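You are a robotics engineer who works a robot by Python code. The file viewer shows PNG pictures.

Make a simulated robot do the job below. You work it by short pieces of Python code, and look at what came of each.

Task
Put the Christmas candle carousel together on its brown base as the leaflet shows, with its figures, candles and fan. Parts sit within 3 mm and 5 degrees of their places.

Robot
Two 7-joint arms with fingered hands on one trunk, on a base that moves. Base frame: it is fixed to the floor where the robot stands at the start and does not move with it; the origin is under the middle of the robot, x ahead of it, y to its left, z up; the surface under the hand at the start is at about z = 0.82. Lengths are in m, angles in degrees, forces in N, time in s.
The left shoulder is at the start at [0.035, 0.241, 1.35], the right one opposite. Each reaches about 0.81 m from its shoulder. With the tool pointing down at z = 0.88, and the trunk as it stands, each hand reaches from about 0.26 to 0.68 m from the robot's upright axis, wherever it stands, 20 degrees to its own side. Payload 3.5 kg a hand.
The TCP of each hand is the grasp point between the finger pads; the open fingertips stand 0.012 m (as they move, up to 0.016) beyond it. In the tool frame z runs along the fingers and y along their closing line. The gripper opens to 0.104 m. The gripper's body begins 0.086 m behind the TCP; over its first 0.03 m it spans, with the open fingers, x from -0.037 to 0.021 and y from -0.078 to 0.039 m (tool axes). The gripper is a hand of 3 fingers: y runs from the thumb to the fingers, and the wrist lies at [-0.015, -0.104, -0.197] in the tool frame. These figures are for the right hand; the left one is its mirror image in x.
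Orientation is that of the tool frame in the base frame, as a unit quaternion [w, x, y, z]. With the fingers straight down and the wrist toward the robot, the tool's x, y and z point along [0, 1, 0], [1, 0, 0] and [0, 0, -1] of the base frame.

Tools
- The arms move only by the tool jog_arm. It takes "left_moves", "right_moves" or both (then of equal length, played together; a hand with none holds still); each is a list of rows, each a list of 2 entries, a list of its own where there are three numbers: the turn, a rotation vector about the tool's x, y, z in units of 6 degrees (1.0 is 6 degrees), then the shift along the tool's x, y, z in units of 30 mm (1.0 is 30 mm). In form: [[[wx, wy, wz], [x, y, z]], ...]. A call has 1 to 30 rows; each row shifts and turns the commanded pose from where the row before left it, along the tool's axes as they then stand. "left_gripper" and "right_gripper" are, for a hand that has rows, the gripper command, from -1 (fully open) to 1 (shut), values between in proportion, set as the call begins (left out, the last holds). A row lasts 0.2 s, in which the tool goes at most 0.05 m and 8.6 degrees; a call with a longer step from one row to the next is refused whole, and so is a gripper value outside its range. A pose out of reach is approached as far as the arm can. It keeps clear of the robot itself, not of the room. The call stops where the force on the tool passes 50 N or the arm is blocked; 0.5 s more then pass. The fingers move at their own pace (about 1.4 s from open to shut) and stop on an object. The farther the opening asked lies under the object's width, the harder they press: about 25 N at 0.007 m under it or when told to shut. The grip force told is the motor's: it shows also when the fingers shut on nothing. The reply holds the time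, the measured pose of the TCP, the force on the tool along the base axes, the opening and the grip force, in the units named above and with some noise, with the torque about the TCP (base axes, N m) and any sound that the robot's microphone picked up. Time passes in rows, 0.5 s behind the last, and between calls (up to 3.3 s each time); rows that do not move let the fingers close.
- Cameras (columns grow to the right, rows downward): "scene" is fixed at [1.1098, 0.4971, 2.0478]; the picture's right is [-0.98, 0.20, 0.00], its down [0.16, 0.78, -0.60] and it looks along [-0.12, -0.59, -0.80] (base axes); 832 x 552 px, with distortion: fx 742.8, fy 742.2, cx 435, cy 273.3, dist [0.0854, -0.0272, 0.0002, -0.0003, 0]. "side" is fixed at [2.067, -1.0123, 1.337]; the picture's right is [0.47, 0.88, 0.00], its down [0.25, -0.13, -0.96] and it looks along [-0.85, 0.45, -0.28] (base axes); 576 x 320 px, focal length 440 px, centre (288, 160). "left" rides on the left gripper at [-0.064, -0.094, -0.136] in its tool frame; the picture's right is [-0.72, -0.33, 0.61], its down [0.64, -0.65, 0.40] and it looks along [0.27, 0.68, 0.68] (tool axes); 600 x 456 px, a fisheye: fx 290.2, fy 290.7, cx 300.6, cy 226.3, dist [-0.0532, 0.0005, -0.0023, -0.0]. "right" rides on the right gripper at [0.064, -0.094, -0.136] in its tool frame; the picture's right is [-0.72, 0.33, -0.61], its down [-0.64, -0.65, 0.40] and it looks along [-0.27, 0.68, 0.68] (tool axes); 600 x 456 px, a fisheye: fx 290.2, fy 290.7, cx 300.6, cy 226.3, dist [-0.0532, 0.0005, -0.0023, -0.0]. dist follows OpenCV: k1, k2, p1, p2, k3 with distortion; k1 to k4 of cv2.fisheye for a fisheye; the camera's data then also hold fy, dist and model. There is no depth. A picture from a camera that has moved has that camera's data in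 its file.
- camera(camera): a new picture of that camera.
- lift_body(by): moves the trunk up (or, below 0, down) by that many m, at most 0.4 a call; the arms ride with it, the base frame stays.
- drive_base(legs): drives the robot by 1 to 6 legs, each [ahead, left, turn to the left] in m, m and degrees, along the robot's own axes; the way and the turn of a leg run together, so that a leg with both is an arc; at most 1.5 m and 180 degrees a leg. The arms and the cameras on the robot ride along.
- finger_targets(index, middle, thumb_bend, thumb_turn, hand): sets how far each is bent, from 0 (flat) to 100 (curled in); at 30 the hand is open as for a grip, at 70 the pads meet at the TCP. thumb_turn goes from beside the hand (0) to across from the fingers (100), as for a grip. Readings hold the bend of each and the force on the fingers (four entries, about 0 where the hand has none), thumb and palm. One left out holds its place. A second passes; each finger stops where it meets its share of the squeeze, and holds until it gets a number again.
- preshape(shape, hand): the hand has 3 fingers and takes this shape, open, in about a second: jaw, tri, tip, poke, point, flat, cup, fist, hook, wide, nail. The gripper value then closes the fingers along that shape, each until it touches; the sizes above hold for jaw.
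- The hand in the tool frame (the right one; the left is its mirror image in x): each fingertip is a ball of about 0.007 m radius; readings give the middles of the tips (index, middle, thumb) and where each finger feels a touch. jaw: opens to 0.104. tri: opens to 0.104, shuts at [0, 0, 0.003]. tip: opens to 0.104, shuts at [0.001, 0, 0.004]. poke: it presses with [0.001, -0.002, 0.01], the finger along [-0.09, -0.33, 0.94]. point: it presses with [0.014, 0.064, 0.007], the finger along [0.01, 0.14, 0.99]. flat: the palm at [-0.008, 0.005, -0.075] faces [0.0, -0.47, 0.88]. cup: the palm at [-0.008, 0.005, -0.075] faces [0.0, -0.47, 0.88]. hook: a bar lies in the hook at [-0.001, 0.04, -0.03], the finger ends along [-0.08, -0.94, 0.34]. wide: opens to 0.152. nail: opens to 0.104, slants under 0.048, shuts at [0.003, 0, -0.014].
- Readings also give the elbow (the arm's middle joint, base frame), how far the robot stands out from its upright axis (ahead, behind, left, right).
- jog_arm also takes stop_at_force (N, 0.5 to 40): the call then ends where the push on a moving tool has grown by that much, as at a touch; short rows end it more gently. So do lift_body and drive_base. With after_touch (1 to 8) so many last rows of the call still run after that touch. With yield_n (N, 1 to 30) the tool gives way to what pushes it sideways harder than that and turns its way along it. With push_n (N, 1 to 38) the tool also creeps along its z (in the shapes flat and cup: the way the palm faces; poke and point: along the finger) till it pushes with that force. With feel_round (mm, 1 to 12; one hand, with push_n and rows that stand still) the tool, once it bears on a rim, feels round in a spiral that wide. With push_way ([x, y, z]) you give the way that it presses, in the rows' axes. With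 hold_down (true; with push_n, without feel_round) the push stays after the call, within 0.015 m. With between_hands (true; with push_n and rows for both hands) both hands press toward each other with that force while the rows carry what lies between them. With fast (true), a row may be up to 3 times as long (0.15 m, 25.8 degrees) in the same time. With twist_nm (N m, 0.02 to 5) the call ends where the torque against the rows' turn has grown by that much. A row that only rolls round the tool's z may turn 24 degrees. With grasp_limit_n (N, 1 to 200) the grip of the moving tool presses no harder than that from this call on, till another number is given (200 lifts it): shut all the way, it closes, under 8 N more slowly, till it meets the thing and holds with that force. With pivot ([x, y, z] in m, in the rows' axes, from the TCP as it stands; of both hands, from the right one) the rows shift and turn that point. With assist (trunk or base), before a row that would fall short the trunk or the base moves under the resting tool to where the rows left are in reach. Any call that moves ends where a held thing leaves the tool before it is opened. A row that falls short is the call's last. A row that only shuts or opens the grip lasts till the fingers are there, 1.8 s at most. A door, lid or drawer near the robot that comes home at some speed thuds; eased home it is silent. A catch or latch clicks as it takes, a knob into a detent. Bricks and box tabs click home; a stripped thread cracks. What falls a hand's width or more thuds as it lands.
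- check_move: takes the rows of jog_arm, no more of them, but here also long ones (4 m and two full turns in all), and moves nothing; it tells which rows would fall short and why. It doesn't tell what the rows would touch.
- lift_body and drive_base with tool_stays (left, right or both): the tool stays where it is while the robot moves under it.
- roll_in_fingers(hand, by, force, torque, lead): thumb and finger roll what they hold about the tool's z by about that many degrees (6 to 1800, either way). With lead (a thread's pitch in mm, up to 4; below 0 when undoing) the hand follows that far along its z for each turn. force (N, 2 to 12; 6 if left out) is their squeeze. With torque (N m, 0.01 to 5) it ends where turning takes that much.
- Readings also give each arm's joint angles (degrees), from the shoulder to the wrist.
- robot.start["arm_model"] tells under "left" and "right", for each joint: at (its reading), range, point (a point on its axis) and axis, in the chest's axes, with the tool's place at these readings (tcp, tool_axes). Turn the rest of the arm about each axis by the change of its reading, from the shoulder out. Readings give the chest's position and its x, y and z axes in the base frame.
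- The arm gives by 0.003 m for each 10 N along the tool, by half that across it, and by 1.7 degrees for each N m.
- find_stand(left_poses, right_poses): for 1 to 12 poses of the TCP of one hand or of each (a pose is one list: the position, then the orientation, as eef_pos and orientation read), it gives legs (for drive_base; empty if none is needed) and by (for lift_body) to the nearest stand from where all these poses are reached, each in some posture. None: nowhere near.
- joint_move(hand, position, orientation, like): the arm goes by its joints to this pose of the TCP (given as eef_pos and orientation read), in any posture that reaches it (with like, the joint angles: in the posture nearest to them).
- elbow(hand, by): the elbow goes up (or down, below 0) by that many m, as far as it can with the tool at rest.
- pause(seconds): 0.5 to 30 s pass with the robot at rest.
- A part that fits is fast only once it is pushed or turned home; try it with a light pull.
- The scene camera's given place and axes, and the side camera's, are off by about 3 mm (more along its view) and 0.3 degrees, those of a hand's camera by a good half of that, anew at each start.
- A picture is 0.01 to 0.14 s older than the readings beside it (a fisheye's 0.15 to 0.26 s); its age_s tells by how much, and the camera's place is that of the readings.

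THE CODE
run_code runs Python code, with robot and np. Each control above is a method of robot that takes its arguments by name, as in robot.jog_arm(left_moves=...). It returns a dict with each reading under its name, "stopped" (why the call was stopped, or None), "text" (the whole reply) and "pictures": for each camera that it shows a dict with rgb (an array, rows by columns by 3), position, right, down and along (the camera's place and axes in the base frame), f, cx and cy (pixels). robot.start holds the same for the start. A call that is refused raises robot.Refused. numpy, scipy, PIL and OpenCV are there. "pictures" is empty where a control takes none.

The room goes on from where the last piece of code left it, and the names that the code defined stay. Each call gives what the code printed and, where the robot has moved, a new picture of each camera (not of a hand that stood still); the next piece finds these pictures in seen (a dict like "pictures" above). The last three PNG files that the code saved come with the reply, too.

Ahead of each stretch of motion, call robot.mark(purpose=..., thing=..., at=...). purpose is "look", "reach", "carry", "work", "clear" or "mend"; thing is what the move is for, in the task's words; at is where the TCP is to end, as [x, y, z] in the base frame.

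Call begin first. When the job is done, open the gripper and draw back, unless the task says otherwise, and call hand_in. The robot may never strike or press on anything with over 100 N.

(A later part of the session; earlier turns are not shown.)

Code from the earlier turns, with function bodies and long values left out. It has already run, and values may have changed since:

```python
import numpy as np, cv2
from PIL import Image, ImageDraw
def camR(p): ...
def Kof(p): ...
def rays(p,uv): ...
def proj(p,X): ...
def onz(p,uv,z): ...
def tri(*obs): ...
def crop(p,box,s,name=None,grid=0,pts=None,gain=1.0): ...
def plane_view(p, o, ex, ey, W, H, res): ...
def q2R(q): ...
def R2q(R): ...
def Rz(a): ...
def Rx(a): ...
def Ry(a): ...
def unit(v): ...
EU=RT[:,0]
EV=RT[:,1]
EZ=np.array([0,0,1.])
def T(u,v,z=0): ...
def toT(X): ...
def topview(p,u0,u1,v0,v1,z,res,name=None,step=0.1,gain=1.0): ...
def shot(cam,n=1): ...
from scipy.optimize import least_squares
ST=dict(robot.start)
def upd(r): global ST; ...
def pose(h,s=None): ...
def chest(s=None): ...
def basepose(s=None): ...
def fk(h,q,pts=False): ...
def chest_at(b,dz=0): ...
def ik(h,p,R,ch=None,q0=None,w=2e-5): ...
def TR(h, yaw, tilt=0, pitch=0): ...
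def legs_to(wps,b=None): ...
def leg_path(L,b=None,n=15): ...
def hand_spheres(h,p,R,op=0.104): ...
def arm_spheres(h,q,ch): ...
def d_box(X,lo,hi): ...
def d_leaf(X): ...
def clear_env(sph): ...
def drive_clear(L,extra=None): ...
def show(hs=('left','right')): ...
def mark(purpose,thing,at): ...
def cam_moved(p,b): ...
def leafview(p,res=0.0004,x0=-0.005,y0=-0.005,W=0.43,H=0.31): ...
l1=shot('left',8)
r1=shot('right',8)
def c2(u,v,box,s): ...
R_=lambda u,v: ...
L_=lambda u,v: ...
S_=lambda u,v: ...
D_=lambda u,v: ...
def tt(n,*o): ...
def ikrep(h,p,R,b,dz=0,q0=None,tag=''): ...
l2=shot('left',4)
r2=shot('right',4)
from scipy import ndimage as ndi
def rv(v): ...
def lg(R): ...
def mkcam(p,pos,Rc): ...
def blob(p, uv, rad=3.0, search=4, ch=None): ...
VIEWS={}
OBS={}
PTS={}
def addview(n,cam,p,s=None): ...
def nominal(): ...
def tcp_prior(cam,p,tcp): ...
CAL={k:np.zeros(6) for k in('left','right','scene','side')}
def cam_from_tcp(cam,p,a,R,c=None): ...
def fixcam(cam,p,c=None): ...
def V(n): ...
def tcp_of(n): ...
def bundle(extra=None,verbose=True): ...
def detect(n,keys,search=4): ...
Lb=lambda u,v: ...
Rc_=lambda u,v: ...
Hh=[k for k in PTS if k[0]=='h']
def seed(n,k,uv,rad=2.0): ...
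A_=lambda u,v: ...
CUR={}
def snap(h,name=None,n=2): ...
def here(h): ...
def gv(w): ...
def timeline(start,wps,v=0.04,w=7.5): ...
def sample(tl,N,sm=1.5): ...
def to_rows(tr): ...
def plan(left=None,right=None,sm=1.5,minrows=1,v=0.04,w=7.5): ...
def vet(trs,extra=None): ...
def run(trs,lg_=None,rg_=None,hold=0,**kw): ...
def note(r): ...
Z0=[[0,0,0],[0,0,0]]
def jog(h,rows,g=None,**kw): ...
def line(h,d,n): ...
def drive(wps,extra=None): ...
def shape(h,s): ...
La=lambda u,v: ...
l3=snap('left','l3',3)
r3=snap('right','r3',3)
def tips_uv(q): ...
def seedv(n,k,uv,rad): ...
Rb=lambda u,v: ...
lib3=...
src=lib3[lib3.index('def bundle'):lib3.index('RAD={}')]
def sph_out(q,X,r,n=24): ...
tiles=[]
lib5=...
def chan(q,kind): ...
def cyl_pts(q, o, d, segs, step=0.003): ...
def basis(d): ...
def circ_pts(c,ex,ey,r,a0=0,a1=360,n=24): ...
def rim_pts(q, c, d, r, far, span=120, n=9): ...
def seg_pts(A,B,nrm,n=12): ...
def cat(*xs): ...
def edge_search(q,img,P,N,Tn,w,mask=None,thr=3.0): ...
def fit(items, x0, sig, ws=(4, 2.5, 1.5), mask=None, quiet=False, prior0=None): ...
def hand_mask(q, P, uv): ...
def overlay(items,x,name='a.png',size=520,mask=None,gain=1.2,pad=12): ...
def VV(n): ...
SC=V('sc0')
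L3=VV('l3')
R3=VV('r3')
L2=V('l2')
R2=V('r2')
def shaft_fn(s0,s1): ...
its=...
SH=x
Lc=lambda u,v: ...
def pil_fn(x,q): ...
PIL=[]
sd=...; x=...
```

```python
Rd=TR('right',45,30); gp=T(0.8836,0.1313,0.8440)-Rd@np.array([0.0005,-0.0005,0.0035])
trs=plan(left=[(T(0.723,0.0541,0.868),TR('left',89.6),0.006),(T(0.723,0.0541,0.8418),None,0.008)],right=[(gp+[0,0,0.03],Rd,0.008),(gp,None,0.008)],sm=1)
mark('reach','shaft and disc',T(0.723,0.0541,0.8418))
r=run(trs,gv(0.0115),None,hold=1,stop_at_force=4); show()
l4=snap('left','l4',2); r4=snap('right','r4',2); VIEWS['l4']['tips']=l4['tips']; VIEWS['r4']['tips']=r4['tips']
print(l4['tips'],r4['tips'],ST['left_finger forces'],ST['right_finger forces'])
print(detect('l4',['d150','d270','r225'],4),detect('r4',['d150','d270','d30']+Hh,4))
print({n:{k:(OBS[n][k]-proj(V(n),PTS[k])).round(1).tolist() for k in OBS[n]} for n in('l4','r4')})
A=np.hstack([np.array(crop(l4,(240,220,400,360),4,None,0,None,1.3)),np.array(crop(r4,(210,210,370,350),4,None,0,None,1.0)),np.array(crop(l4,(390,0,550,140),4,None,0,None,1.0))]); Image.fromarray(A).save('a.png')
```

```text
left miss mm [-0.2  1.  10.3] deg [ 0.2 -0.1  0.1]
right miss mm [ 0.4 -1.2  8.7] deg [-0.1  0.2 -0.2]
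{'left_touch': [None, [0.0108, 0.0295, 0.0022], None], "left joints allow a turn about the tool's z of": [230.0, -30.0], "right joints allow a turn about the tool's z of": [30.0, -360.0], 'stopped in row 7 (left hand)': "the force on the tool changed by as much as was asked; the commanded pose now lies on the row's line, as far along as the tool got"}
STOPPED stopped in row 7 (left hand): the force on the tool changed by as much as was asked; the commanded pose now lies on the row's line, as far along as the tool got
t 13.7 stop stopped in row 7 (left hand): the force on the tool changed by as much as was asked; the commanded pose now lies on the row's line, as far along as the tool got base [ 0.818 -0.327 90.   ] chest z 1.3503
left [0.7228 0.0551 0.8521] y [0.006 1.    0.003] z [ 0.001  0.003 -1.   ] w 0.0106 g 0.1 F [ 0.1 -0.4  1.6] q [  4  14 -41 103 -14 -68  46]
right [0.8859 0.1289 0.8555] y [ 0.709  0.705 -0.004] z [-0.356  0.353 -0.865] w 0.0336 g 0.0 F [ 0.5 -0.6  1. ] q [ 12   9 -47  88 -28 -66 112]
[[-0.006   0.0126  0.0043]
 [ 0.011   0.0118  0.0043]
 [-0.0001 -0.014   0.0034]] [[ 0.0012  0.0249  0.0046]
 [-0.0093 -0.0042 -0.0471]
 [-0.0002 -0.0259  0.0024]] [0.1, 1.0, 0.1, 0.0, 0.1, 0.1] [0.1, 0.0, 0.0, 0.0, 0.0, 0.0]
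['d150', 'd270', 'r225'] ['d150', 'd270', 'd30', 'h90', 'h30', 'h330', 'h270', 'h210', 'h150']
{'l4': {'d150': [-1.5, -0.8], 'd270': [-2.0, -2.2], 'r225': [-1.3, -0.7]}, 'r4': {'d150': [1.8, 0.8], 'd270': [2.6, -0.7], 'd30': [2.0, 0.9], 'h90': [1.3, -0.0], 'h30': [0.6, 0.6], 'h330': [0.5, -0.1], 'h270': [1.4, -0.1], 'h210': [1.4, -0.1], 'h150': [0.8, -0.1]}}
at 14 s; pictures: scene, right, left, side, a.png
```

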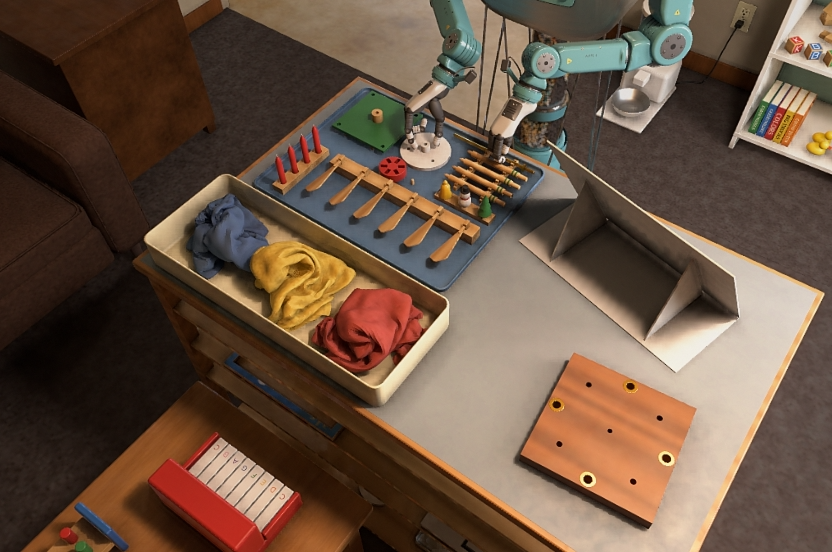

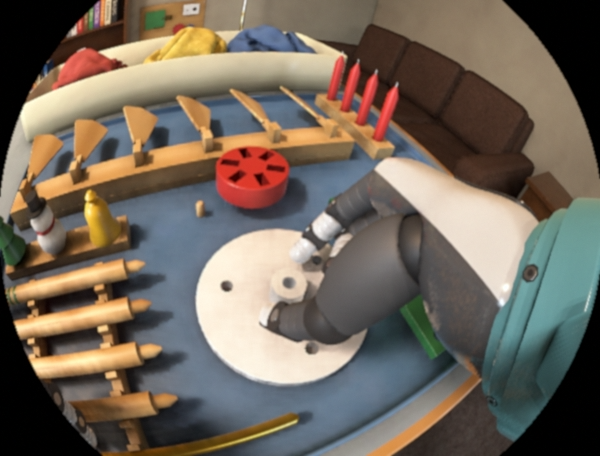

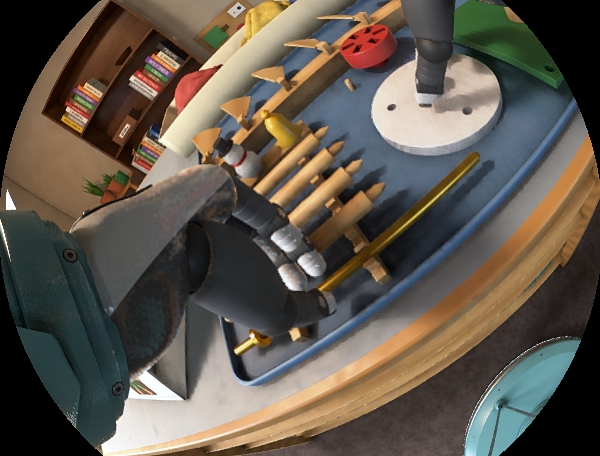

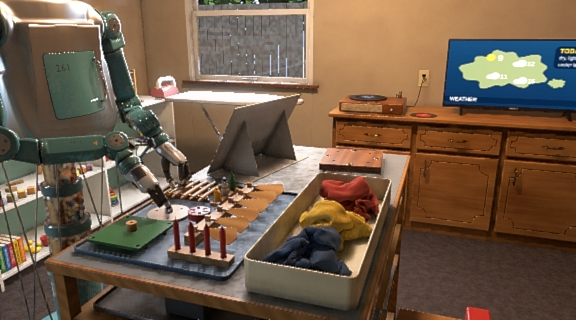

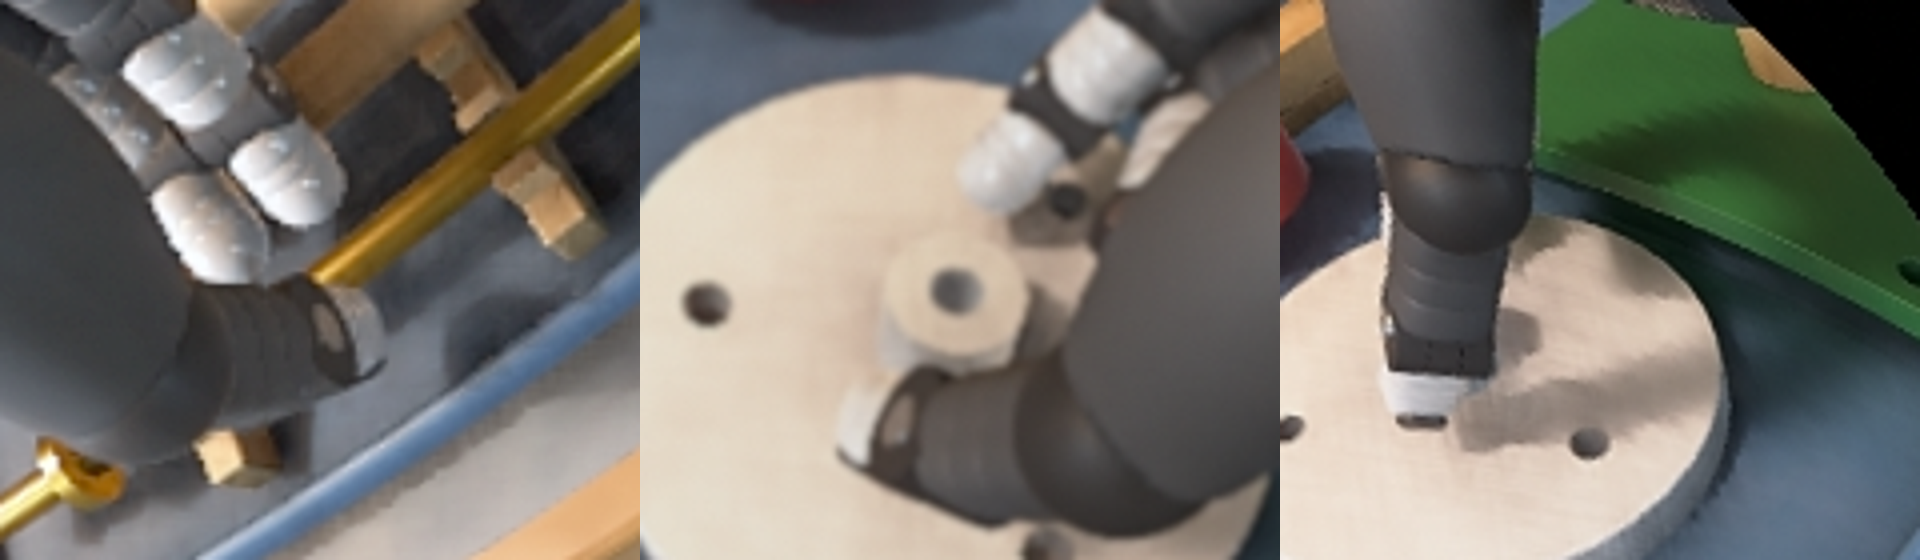

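```python
def on_toolx(q,uv,x):
    a,R=q['tcp']; o=R.T@(q['position']-a); d=R.T@rays(q,uv)[0]; return (o+d*(x-o[0])/d[0]).round(4)
c4=lambda u,v:c2(u,v,(240,220),4)
print('thumb rivet',on_toolx(l4,c4(330,332),-0.008),'thumb ip',on_toolx(l4,c4(190,380),-0.004),'idx dip',on_toolx(l4,c4(268,80),-0.013))
print('l3 thumb rivet',on_toolx(l3,Lc(558,705),-0.008),'idx dip',on_toolx(l3,Lc(478,392),-0.013),'pip',on_toolx(l3,Lc(362,268),-0.0135),l3['tips'])
print('r3 thumb rivet',on_toolx(r3,Rb(565,610),0.008),'idx dip',on_toolx(r3,Rb(708,222),0.008),'pip',on_toolx(r3,Rb(826,100),0.009),r3['tips'])
bundle()
L4=VV('l4'); SC=V('sc0'); L3=VV('l3'); L2=V('l2'); R2=V('r2'); R4=VV('r4')
for k in ['b0','d0','d30','d150','d270','r225']: print(k,toT(PTS[k]).round(4))
print(toT(tcp_of('l4')[0]),toT(tcp_of('r4')[0]))
# section through the rim: draw the rays of its top highlight from three cameras
ims=[topview(q,0.70,0.80,0.0,0.10,0.835,0.00025,None,0.01) for q in(L4,L2,R2,SC)]
Image.fromarray(np.hstack([np.array(i) for i in ims])).save('a.png')
```

```text
thumb rivet [-0.008  -0.0244 -0.017 ] thumb ip [-0.004  -0.0355 -0.0454] idx dip [-0.013   0.022  -0.0101]
l3 thumb rivet [-0.008  -0.0301 -0.0211] idx dip [-0.013   0.0192 -0.0139] pip [-0.0135  0.0322 -0.0323] [[-0.0061  0.0152  0.0036]
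 [ 0.0117  0.015   0.0044]
 [-0.0001 -0.0156  0.0033]]
r3 thumb rivet [ 0.008  -0.0364 -0.0203] idx dip [ 0.008   0.0318 -0.0103] pip [ 0.009   0.0437 -0.0315] [[ 0.0012  0.0249  0.0046]
 [-0.0093 -0.0042 -0.0471]
 [-0.0002 -0.0259  0.0024]]
sc0 14 rms 0.08 worst d150 0.20 
sd0 9 rms 0.12 worst d0 0.21 
l0 5 rms 0.07 worst bp2 0.10 [0.2 0.1 0.3]
r0 5 rms 0.06 worst bp1 0.12 [-0.2 -0.2 -0.2]
r1 6 rms 0.11 worst d0 0.25 [ 0.5 -2.4  0. ]
l2 14 rms 0.10 worst h210 0.21 [-8.   8.5 -0.2]
r2 14 rms 0.08 worst r135 0.20 [-4.6  5.4  0. ]
l3 5 rms 0.16 worst d270 0.40 [0.5 0.4 1.7]
r3 10 rms 0.20 worst h330 0.56 [ 0.2 -0.5  0.3]
l4 3 rms 0.28 worst d270 0.58 [-0.4 -0.6 -0.3]
r4 9 rms 0.24 worst d30 0.61 [-0.1  0.7 -0. ]
left [-0.1  0.3 -0.6] [-0.08  0.02 -0.08] sd [1.1 1.2 1.3] [0.13 0.13 0.12]
right [ 0.1 -1.1  2.1] [ 0.06 -0.04  0.12] sd [1.1 1.2 1.3] [0.13 0.12 0.12]
scene [-0.3  1.7  0.6] [-0.04  0.   -0.08] sd [3.5 2.4 3.1] [0.11 0.14 0.11]
side [0.3 0.1 0.2] [-0.14 -0.16 -0.13] sd [3.3 3.  3.2] [0.2  0.15 0.14]
b0 [0.2024 0.5332 0.8497]
d0 [0.8836 0.1314 0.8512]
d30 [0.9182 0.1509 0.8334]
d150 [0.8488 0.1512 0.8333]
d270 [0.8836 0.091  0.8336]
r225 [0.9664 0.0556 0.8426]
[0.7233 0.0548 0.852 ] [0.8852 0.1298 0.8557]
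at 14 s; pictures: a.png
```

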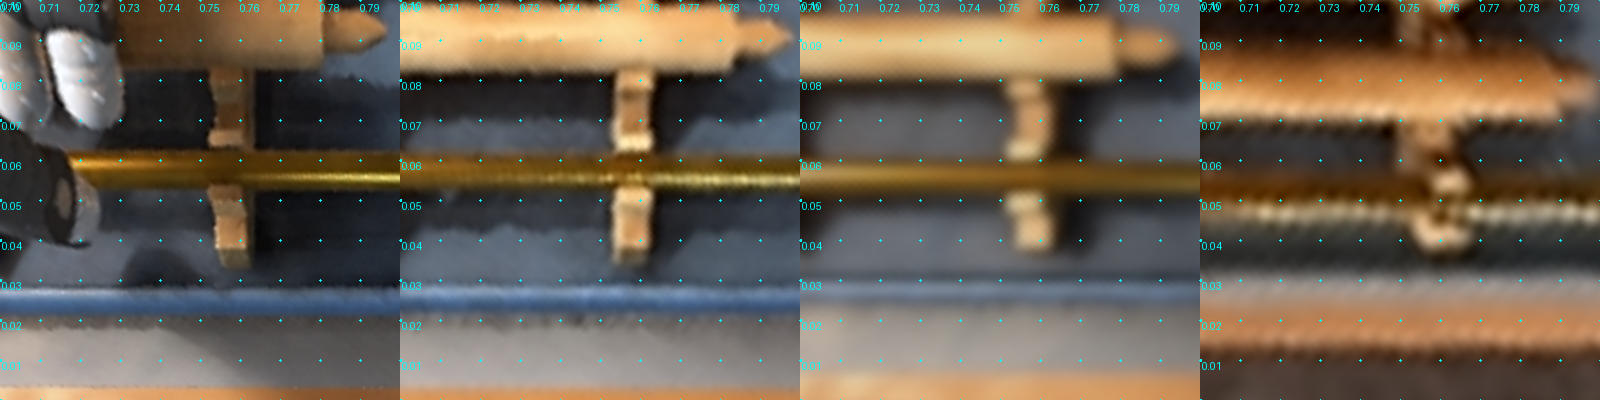

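```python
its=[(L4,'brass',shaft_fn(0.01,0.025)),(L4,'brass',shaft_fn(0.045,0.125)),(L3,'brass',shaft_fn(0.045,0.125)),(L2,'brass',shaft_fn(-0.05,0.125)),(R4,'brass',shaft_fn(0.06,0.125)),(R2,'brass',shaft_fn(-0.05,0.125)),(SC,'brass',shaft_fn(-0.05,0.125))]
x,sd=fit(its,SH,[.003,.003,.02,.02,.001],mask=hand_mask); print(x)
CUR['left']=tcp_of('l4'); CUR['right']=tcp_of('r4')
Rs=TR('left',89.6,0,23); sp=T(0.722,x[0],0.8395)
trs=plan(left=[(sp-Rs@[0,0.0003,0.016],Rs,0.008),(sp-Rs@[0,0.0003,0.004],None,0.005)],right=[(gp,Rd,0.008)],sm=1,w=6)
mark('reach','shaft and disc',trs['left'][-1][0])
r=run(trs,hold=1,stop_at_force=3); show()
l5=snap('left','l5',2); r5=snap('right','r5',2); VIEWS['l5']['tips']=l5['tips']; VIEWS['r5']['tips']=r5['tips']
print(ST['left_finger forces'],ST['right_finger forces'])
print(detect('l5',['d150','d270','r225'],4),detect('r5',['d150','d270']+Hh,4))
print({n:{k:(OBS[n][k]-proj(V(n),PTS[k])).round(1).tolist() for k in OBS[n]} for n in('l5','r5')})
A=np.hstack([np.array(crop(l5,(240,220,400,360),4,None,0,None,1.3)),np.array(crop(r5,(210,210,370,350),4,None,0,None,1.0))]); Image.fromarray(A).save('a.png')
```

```text
fit ['12/12 0.06', '54/54 0.16', '54/54 0.14', '107/118 0.38', '38/44 0.28', '97/118 0.34', '81/118 0.57']
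[ 0.0551  0.8387 -0.0123  0.0105  0.0035]
left miss mm [ 2.1  0.  -0.2] deg [-0.   0.1 -0.1]
right miss mm [-0.3  1.1 -0.2] deg [ 0.   0.1 -0. ]
{"left joints allow a turn about the tool's z of": [110.0, -30.0], "right joints allow a turn about the tool's z of": [40.0, -360.0]}
t 15.6 stop None base [ 0.818 -0.327 90.   ] chest z 1.3503
left [0.7241 0.0533 0.8429] y [0.01  0.921 0.391] z [ 0.002  0.391 -0.921] w 0.0113 g 0.1 F [-0.4  0.1 -0.5] q [ -8  14 -41  98 -52 -45  70]
right [0.8852 0.1313 0.8466] y [ 0.708  0.706 -0.001] z [-0.355  0.354 -0.865] w 0.0336 g 0.1 F [ 0.5 -1.3 -0.2] q [ 12   9 -47  86 -29 -64 112]
[0.1, 0.0, 0.1, 0.1, 0.0, 0.1] [0.0, 0.0, 0.0, 0.1, 0.1, 0.0]
['d150', 'd270', 'r225'] ['d150', 'd270', 'h90', 'h30', 'h330', 'h270', 'h210', 'h150']
{'l5': {'d150': [0.8, 1.6], 'd270': [0.6, 2.0], 'r225': [0.4, 1.9]}, 'r5': {'d150': [-0.5, -0.9], 'd270': [-0.3, -2.7], 'h90': [-0.4, -1.1], 'h30': [-0.9, -1.0], 'h330': [-1.2, -1.3], 'h270': [-0.7, -1.2], 'h210': [-1.0, -1.0], 'h150': [-1.1, -1.2]}}
at 16 s; pictures: scene, right, left, side, a.png
```

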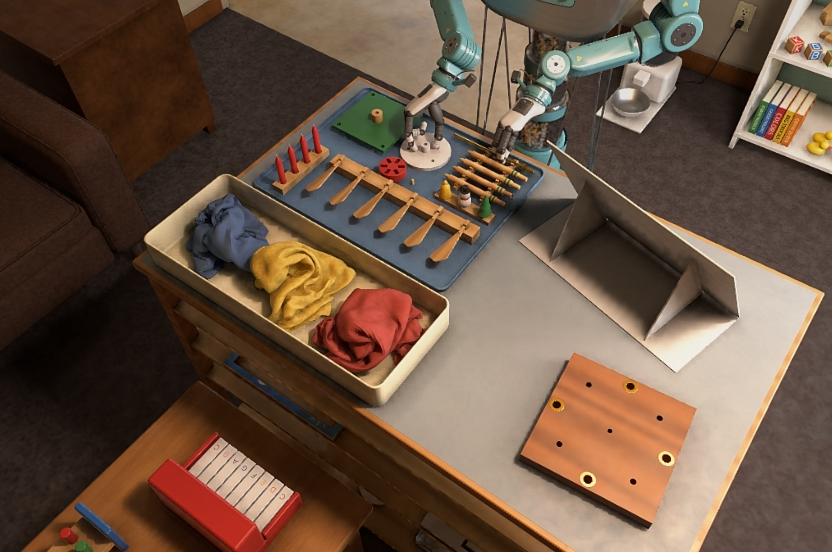

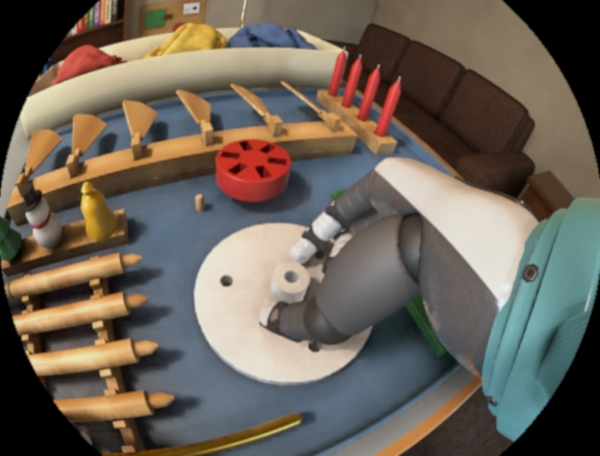

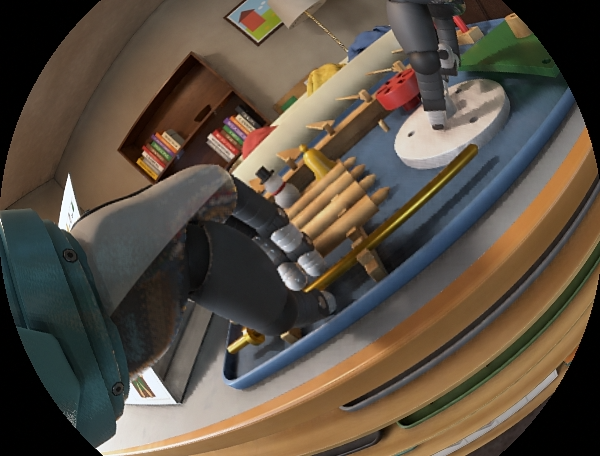

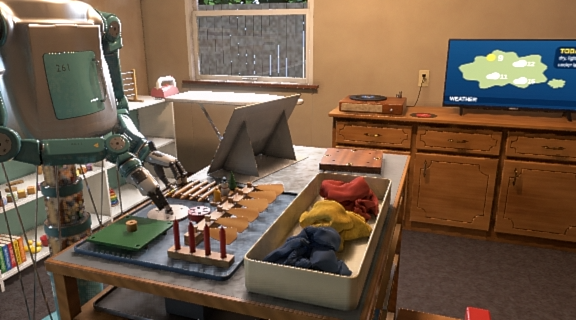

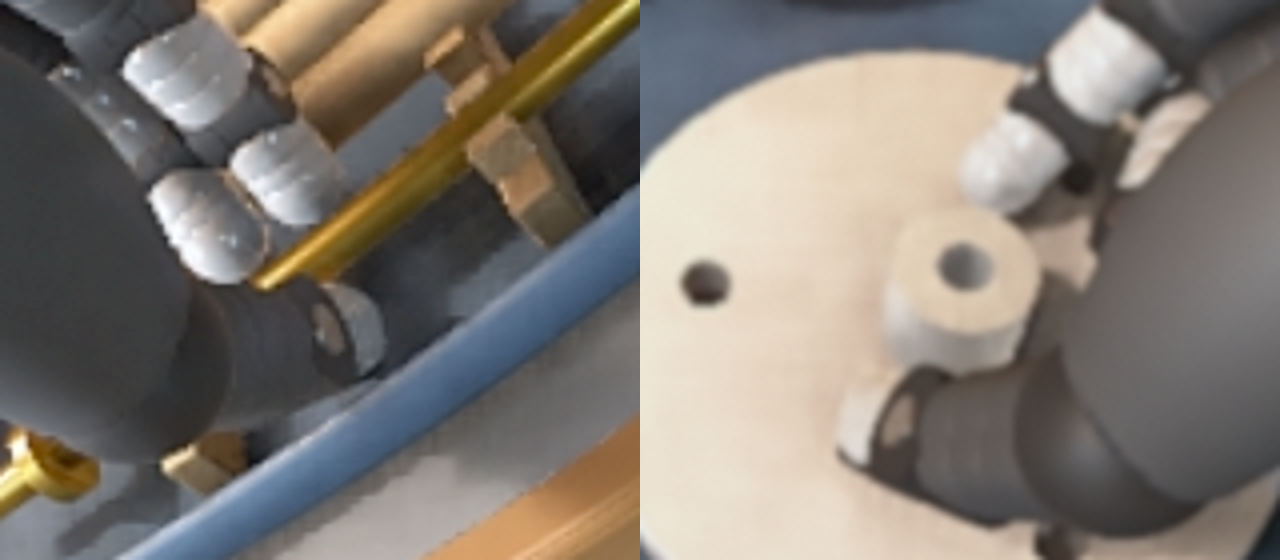

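```python
bundle(verbose=False); print({k:np.r_[CAL[k][:3]*1000,np.degrees(CAL[k][3:])].round(2) for k in('left','right')})
a,R=tcp_of('r5'); print('boss axis at pinch height, tool',R.T@(PTS['d0']-[0,0,0.0075]-a))
a,R=tcp_of('l5'); print('shaft, tool',R.T@(T(0.722,x[0],x[1])-a))
mark('reach','shaft and disc',here('left')[0])
r=upd(robot.jog_arm(left_moves=[Z0]*3,right_moves=[Z0]*3,left_gripper=1,right_gripper=1,grasp_limit_n=15)); note(r); show()
l6=snap('left',None,2); r6=snap('right',None,2)
print(l6['tips'],r6['tips'],ST['left_finger forces'],ST['right_finger forces'])
A=np.hstack([np.array(crop(l6,(240,220,400,360),4,None,0,None,1.3)),np.array(crop(r6,(210,210,370,350),4,None,0,None,1.0))]); Image.fromarray(A).save('a.png')
```

```text
{'left': array([-0.44,  1.21, -0.78, -0.07,  0.03, -0.11]), 'right': array([ 0.13, -0.73,  2.6 ,  0.01, -0.01,  0.14])}
boss axis at pinch height, tool [-0.0003  0.0002  0.0048]
shaft, tool [ 0.0015 -0.0002  0.005 ]
{'left_mean force': [-0.63, -0.41, -0.12], 'left_touch': [[-0.0064, 0.0041, 0.0024], [0.0103, 0.0044, 0.0035], [0.0003, -0.0038, 0.0031]], 'right_mean force': [0.08, 0.04, 0.16], 'right_touch': [[0.0008, 0.0108, 0.0043], None, [-0.0008, -0.0103, 0.003]], "left joints allow a turn about the tool's z of": [110.0, -30.0], "right joints allow a turn about the tool's z of": [40.0, -360.0]}
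t 17.6 stop None base [ 0.818 -0.327 90.   ] chest z 1.3503
left [0.724  0.0531 0.8429] y [0.01  0.921 0.391] z [ 0.002  0.391 -0.921] w 0.0024 g 15.1 F [-0.3 -1.   0.5] q [ -8  14 -41  98 -52 -45  70]
right [0.8853 0.1311 0.8465] y [ 0.709  0.706 -0.001] z [-0.354  0.354 -0.865] w 0.0147 g 6.5 F [-0.3 -0.3  0.8] q [ 12   9 -47  86 -29 -64 112]
[[-0.0059  0.0087  0.004 ]
 [ 0.0111  0.0086  0.0032]
 [ 0.0004 -0.0098  0.0024]] [[ 0.0009  0.0153  0.0033]
 [-0.0096 -0.0031 -0.0559]
 [-0.0001 -0.0154  0.0026]] [9.9, 3.9, 0.0, 0.1, 15.2, 0.0] [6.1, 0.1, 0.0, 0.1, 6.1, 0.0]
at 18 s; pictures: scene, right, left, side, a.png
```

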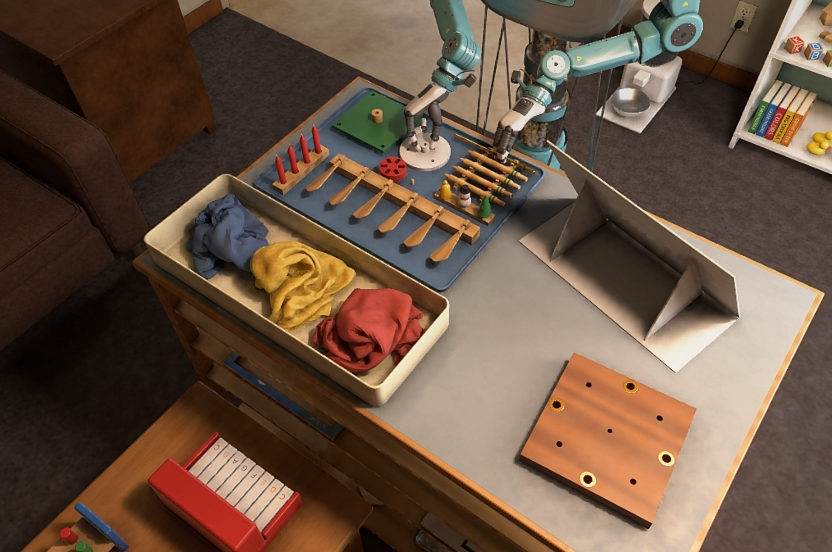

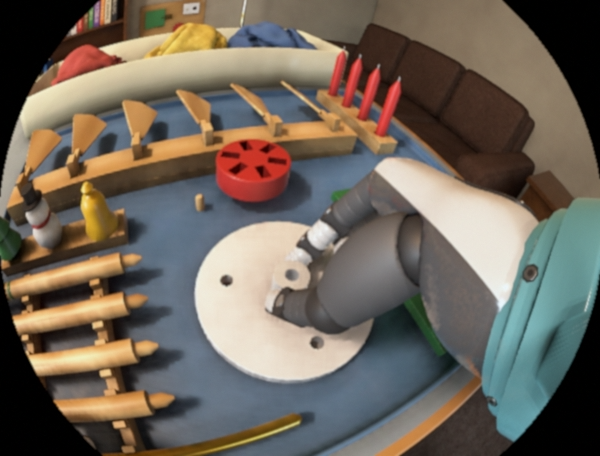

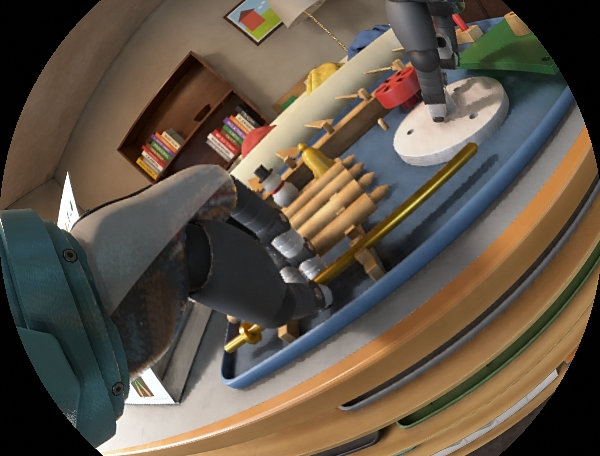

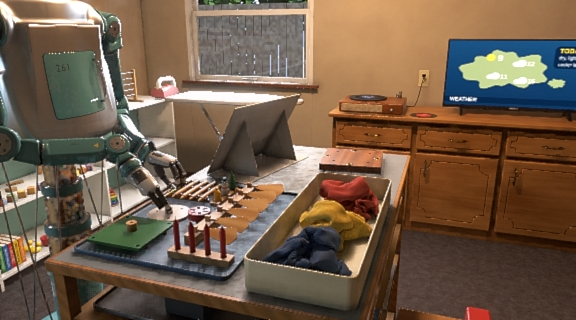

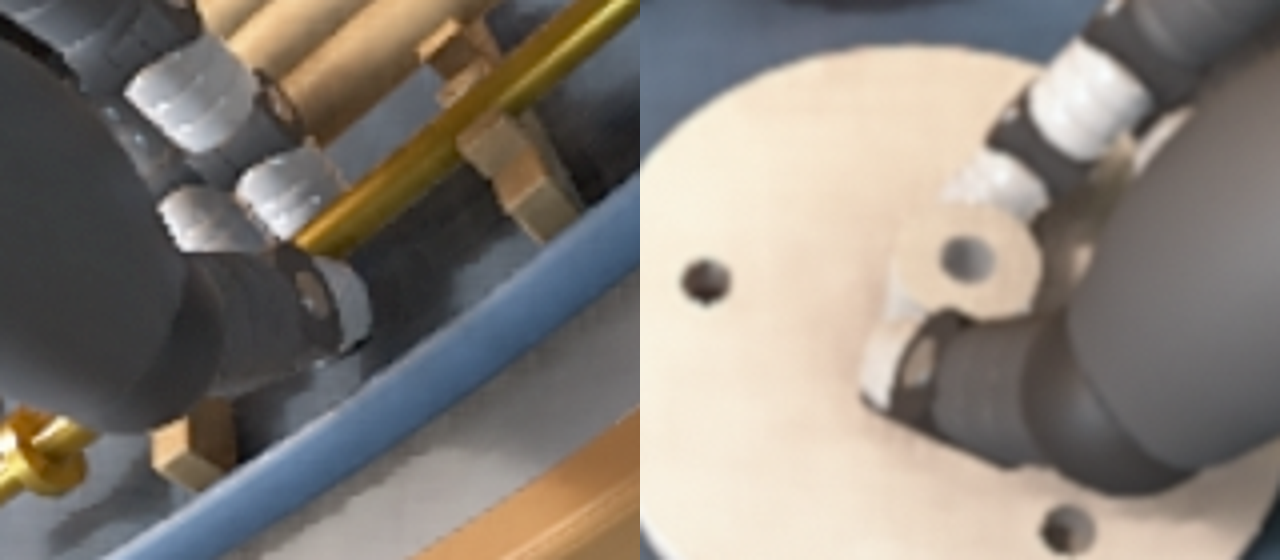

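```python
def rel(a,l,z,b=None):
    b=basepose() if b is None else b; d=Rz(b[2])@np.array([a,l,0]); return T(b[0]+d[0],b[1]+d[1],z)
pl,Rl=here('left'); pr,Rr=here('right')
EX={'left':[([x_,0,0.003],0.008) for x_ in np.linspace(-0.13,0.09,8)],'right':[(Ry(-30)@np.array([0.05*np.cos(t),0.05*np.sin(t),0.018]),0.012) for t in np.linspace(0,6.28,10)]}
for yaw in (25,45):
    trs=plan(left=[(pl+[0,0,0.035]-0.008*EV,None,0.015),(pl+[0,0,0.07]-0.015*EV,None,0.03),(rel(0.37,0.10,1.08),TR('left',90+yaw,90))],
         right=[(pr+[0,0,0.035],None,0.015),(pr+[0,0,0.12],None,0.03),(rel(0.37,-0.16,1.13),TR('right',45,30),0.02)])
    vet(trs,EX)
    q=np.array(ST['left_joint angles']); qs=[]
    for p,R in trs['left']: q,e=ik('left',p,R,None,q); qs.append(q.round().astype(int))
    print(np.array(qs)[::3])
```

```text
left rows 18 ik err 0.0000 margin 17 j4 end q [-23  25 -19 124   1  -1 102]
right rows 18 ik err 0.0264 margin 0 j4 end q [  12   -6  -23  144  -31 -115   56]
{'ltable': 0.01, 'rtable': -0.002, 'hands': 0.017}
right hand would fall short: row 16, 17, 18 (row 16: joint 4 at its end (1 is at the shoulder); short by 0.017 m and 0.0 degrees; the last pose is in reach with the trunk moved by 0.1 m; with assist the robot looks for a place from which the rows are in reach)
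left fingertips at the last pose, as now bent (base frame): [[0.704, -0.703, 1.086], [0.703, -0.702, 1.069], [0.697, -0.718, 1.08]]
right f
[[ -8  13 -41  98 -52 -45  70]
 [ -9  15 -42 107 -48 -50  64]
 [-12  20 -39 120 -37 -51  63]
 [-15  26 -32 126 -24 -39  75]
 [-19  28 -25 127 -14 -25  86]
 [-22  27 -20 126  -5 -11  96]
 [-23  25 -19 124   1  -1 102]]
left rows 18 ik err 0.0000 margin 18 j4 end q [-34  -5 -13 125 -32  -1 111]
right rows 18 ik err 0.0264 margin 0 j4 end q [  12   -6  -23  144  -31 -115   56]
{'ltable': 0.01, 'rtable': -0.002, 'hands': 0.017}
right hand would fall short: row 16, 17, 18 (row 16: joint 4 at its end (1 is at the shoulder); short by 0.017 m and 0.0 degrees; the last pose is in reach with the trunk moved by 0.1 m; with assist the robot looks for a place from which the rows are in reach)
left fingertips at the last pose, as now bent (base frame): [[0.701, -0.701, 1.085], [0.7, -0.7, 1.068], [0.7, -0.718, 1.079]]
right finger
[[ -8  13 -41  98 -52 -45  70]
 [ -9  15 -42 107 -48 -50  64]
 [-13  18 -39 120 -42 -50  66]
 [-20  19 -31 124 -40 -38  82]
 [-27  13 -23 126 -40 -23  96]
 [-32   3 -16 126 -37  -9 105]
 [-34  -5 -13 125 -32  -1 111]]
at 18 s; pictures: scene, side
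```

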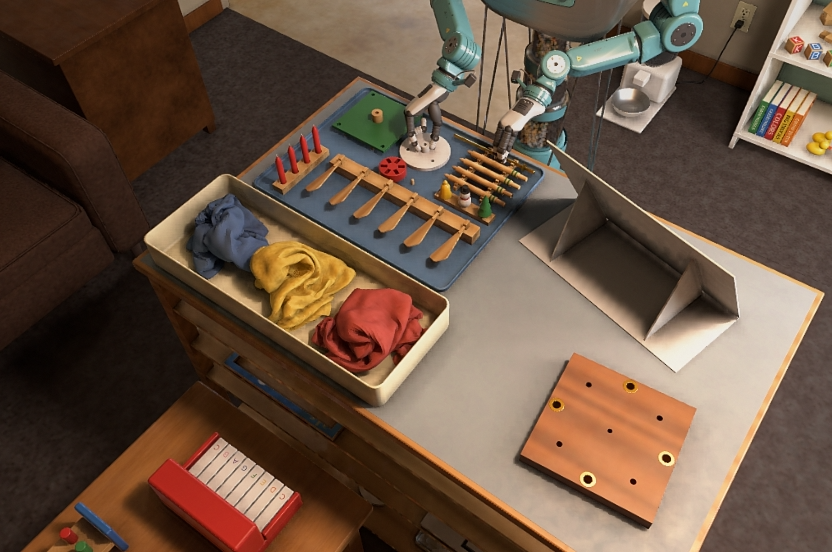

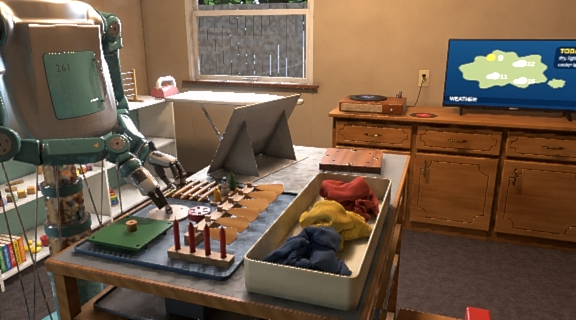

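```python
def chain(h,steps,q):
    for tag,p,R,b,dz in steps:
        q,e=ik(h,p,R,chest_at(b,dz),q); print(' ',tag,'%.3f'%e,q.round().astype(int),end='')
    print()
    return q
bQ=np.array([-0.275,0.53,0]); bP=basepose()
for yaw in(0,10,20):
    trs=plan(left=[(pl+[0,0,0.035]-0.008*EV,None,0.015),(pl+[0,0,0.07]-0.015*EV,None,0.03),(rel(0.36,0.09,1.08),TR('left',90+yaw,90))])
    q=np.array(ST['left_joint angles'])
    for p,R in trs['left']: q,e=ik('left',p,R,None,q)
    print(yaw,q.round())
    for s in np.linspace(0,1,9):
        q,e=ik('left',rel(0.36,0.09,1.08,bQ)*(1-s)+s*T(0.2024,0.5332,0.916),TR('left',yaw,90),chest_at(bQ),q)
        if s in(0.5,1): print('   ',round(e,4),q.round())
for a,l,z in((0.41,-0.15,1.12),(0.43,-0.15,1.13),(0.41,-0.1,1.13),(0.43,-0.2,1.13)):
    ikrep('right',rel(a,l,z),TR('right',45,30),bP,tag=str((a,l,z)))
```

```text
0 [  9.  56. -52. 115.  32.  16.  97.]
    0.0 [ 23.  39. -64.  87.  25.  25. 103.]
    0.0 [ 34.  15. -73.  41.  20.  45. 111.]
10 [-10.  44. -31. 120.  21.   7.  97.]
    0.0 [  7.  32. -45.  93.  17.  16.  99.]
    0.0 [ 22.  14. -54.  52.  14.  34. 103.]
20 [-21.  30. -22. 124.   6.   0. 100.]
    0.0 [ -5.  20. -30.  97.   4.  10.  99.]
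    0.0 [ 11.   7. -35.  58.   2.  28.  98.]
(0.41, -0.15, 1.12) right err 0.0000 [  22   19  -34  141   -7 -115   88] margin 0(j6)
(0.43, -0.15, 1.13) right err 0.0000 [  26   18  -33  138   -4 -115   87] margin 0(j6)
(0.41, -0.1, 1.13) right err 0.0000 [  19    0  -35  137  -25 -115   74] margin 0(j6)
(0.43, -0.2, 1.13) right err 0.0000 [  23   29  -26  140    6 -110   89] margin 4(j4)
at 18 s; pictures: none, as the robot has not moved
```

```python
trs=plan(left=[(pl+[0,0,0.035]-0.008*EV,None,0.015),(pl+[0,0,0.07]-0.015*EV,None,0.03),(rel(0.37,0.09,1.08),TR('left',112,90))],
     right=[(pr+[0,0,0.035],None,0.015),(pr+[0,0,0.12],None,0.03),(rel(0.43,-0.19,1.11),TR('right',45,30),0.02)])
vet(trs,EX)
mark('carry','shaft and disc',trs['left'][-1][0])
r=run(trs,hold=1); show()
l7=snap('left',None,2); r7=snap('right',None,2)
def ex_world(EX): return {h:[(pose(h)[0]+pose(h)[1]@np.array(c),r_) for c,r_ in EX.get(h,[])] for h in('left','right')}
for wps in ([(0.75,-0.42,90),(0.0,-0.42,90),(-0.36,-0.18,80),(-0.42,0.3,40),(-0.275,0.53,0)],
            [(0.55,-0.44,90),(-0.15,-0.40,90),(-0.40,0.0,80),(-0.40,0.45,30),(-0.275,0.53,0)],
            [(0.55,-0.44,90),(-0.2,-0.36,90),(-0.38,0.25,90),(-0.275,0.53,0)]):
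    L=legs_to(wps); print(L,drive_clear(L,ex_world(EX)))
```

```text
left rows 18 ik err 0.0000 margin 17 j4 end q [-20  27 -21 123   4  -1 101]
right rows 18 ik err 0.0000 margin 5 j4 end q [  18   24  -25  139    0 -107   85]
{'ltable': 0.01, 'rtable': -0.002, 'hands': 0.017}
every row is in reach
left fingertips at the last pose, as now bent (base frame): [[0.711, -0.71, 1.086], [0.71, -0.709, 1.069], [0.703, -0.725, 1.08]]
right fingertips at the last pose, as now bent (base frame): [[0.956, -0.877, 1.106], [0.936, -0.915, 1.154], [0.924, -0.878, 1.107]]
left miss mm [-1.7  0.8 -0.9] deg [-0.3 -0.2 -0.1]
right miss mm [-0.5  1.1 -1. ] deg [ 0.2 -0.1  0.5]
{'left_touch': [[-0.0048, 0.0042, 0.0044], [0.0117, 0.0033, 0.0032], [0.0003, -0.0037, 0.0038]], 'right_touch': [[0.0011, 0.0112, 0.0045], None, [0.0002, -0.0107, 0.0027]], "left joints allow a turn about the tool's z of": [360.0, -200.0], "right joints allow a turn about the tool's z of": [10.0, -90.0]}
t 21.8 stop None base [ 0.818 -0.327 90.   ] chest z 1.3505
left [0.7268 0.0443 1.0791] y [-0.373  0.928 -0.006] z [0.928 0.373 0.001] w 0.0024 g 15.1 F [-0.  -0.8 -1. ] q [-20  28 -21 123   6  -1 100]
right [1.008  0.1045 1.109 ] y [0.701 0.713 0.004] z [-0.355  0.354 -0.865] w 0.0162 g 14.5 F [ 0.1  0.6 -0.8] q [  19   26  -26  139    1 -106   87]
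[[-0.0935, 0.0685, 0.0], [-0.0, 0.75, 0.0], [0.208, 0.38, -10.0], [0.3936, 0.298, -40.0], [0.2193, 0.17, -40.0]] {'base': 0.025, 'rightleaf': -0.004}
[[-0.1135, 0.2685, 0.0], [0.04, 0.7, 0.0], [0.3772, 0.2843, -10.0], [0.3806, 0.2665, -50.0], [0.1431, 0.0454, -30.0]] {'base': 0.025, 'rightleaf': -0.004}
[[-0.1135, 0.2685, 0.0], [0.08, 0.75, 0.0], [0.61, 0.18, 0.0], [0.3024, 0.1374, -90.0]] {'base': 0.025, 'rightleaf': -0.004}
at 22 s; pictures: scene, right, left, side
```

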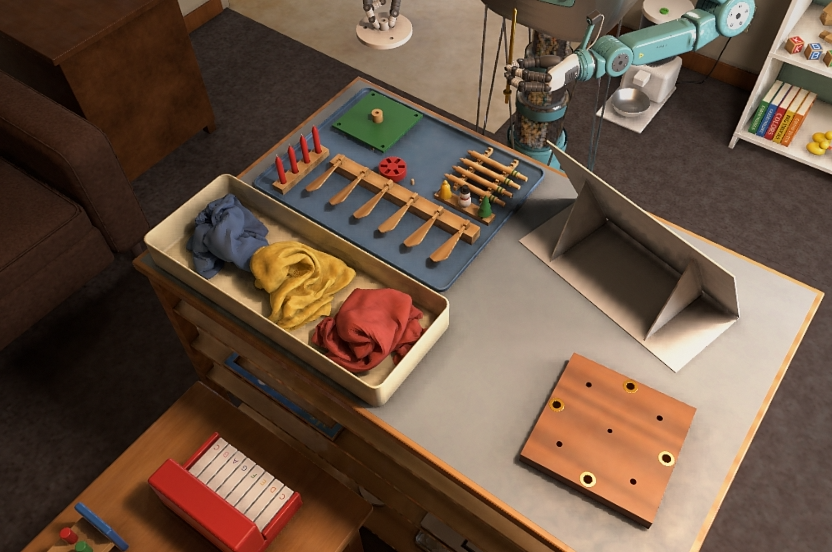

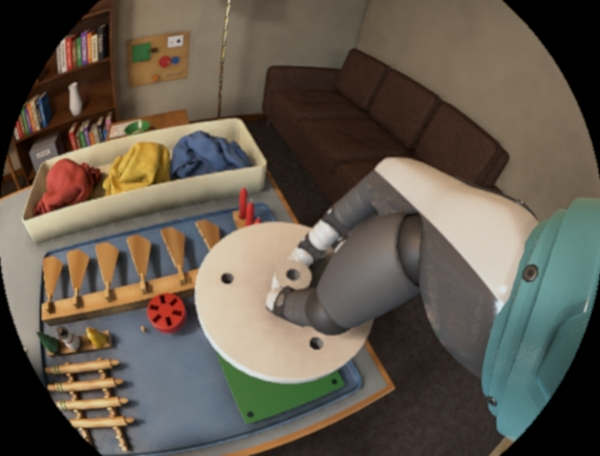

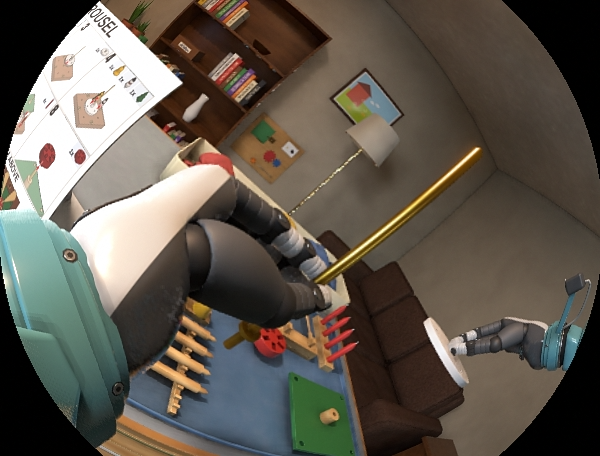

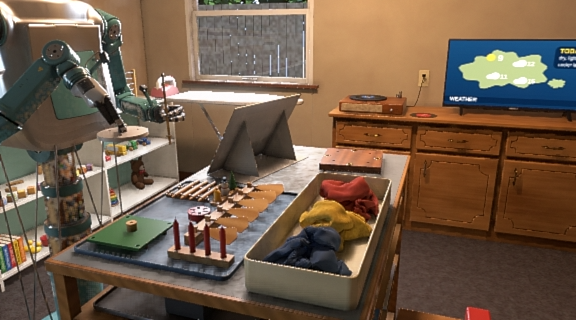

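```python
bQ=np.array([-0.28,0.61,0])
best=None
for w1 in [(-0.1,-0.38,90),(-0.2,-0.37,90),(-0.15,-0.40,95)]:
    L=legs_to([w1,bQ]); c=drive_clear(L,ex_world(EX)); print(w1,L,c,leg_path(L)[:,0].min().round(3))
wps=[(-0.15,-0.39,90),bQ]; c=drive_clear(legs_to(wps),ex_world(EX)); print(c)
assert min(v for k,v in c.items() if k!='base')>0.04 and c['base']>0.02
mark('carry','shaft and disc',rel(0.37,0.09,1.08,bQ))
r=drive(wps); show()
```

```text
(-0.1, -0.38, 90) [[-0.0535, 0.9185, 0.0], [0.6362, 0.9189, -90.0]] {'base': 0.03, 'leftleaf': 0.086, 'rightleaf': 0.026} -0.406
(-0.2, -0.37, 90) [[-0.0435, 1.0185, 0.0], [0.7069, 0.8325, -90.0]] {'base': 0.03, 'leftleaf': 0.087, 'rightleaf': 0.042} -0.445
(-0.15, -0.4, 95) [[-0.0312, 0.9711, 5.0], [0.7386, 0.875, -95.0]] {'base': 0.03, 'leftleaf': 0.087, 'rightleaf': 0.04} -0.443
{'base': 0.03, 'leftleaf': 0.088, 'rightleaf': 0.038}
Traceback (most recent call last):
  File "code28", line 7, in <module>
    assert min(v for k,v in c.items() if k!='base')>0.04 and c['base']>0.02
           ^^^^^^^^^^^^^^^^^^^^^^^^^^^^^^^^^^^^^^^^^^^^^^^^^^^^^^^^^^^^^^^^
AssertionError
at 22 s; pictures: none, as the robot has not moved
```

```python
wps=[(-0.2,-0.42,90),bQ]; c=drive_clear(legs_to(wps),ex_world(EX)); print(c)
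assert min(v for k,v in c.items() if k!='base')>0.04 and c['base']>0.02
mark('carry','shaft and disc',rel(0.37,0.09,1.08,bQ))
r=drive(wps); show(); print(ST['left_fingertips'],ST['right_fingertips'])
```

```text
{'base': 0.03, 'leftleaf': 0.096, 'rightleaf': 0.044}
{'left_touch': [[-0.0043, 0.0036, 0.0031], [0.0111, 0.0028, 0.0028], [0.0005, -0.0045, 0.0031]], 'right_touch': [[0.0001, 0.0113, 0.0041], None, [0.001, -0.0104, 0.0036]], 'cut short': 'leg 2'}
t 32.9 stop None base [-0.299  0.599  1.1  ] chest z 1.35
left [0.0688 0.6986 1.0792] y [ 0.923  0.384 -0.004] z [ 0.384 -0.923 -0.001] w 0.003 g 14.3 F [ 0.1 -0.3 -0.8] q [-20  28 -21 123   6  -1 100]
right [0.1326 0.4171 1.1094] y [ 0.721 -0.693  0.004] z [ 0.348  0.357 -0.867] w 0.0163 g 15.0 F [-0.6 -0.2 -0.6] q [  19   26  -26  139    1 -106   87]
[[-0.004, 0.0082, 0.0047], [0.0109, 0.008, 0.0034], [0.0006, -0.0081, 0.0025]] [[0.0004, 0.0136, 0.0043], [-0.009, -0.0026, -0.0589], [0.001, -0.0166, 0.0021]]
at 33 s; pictures: scene, right, left, side
```

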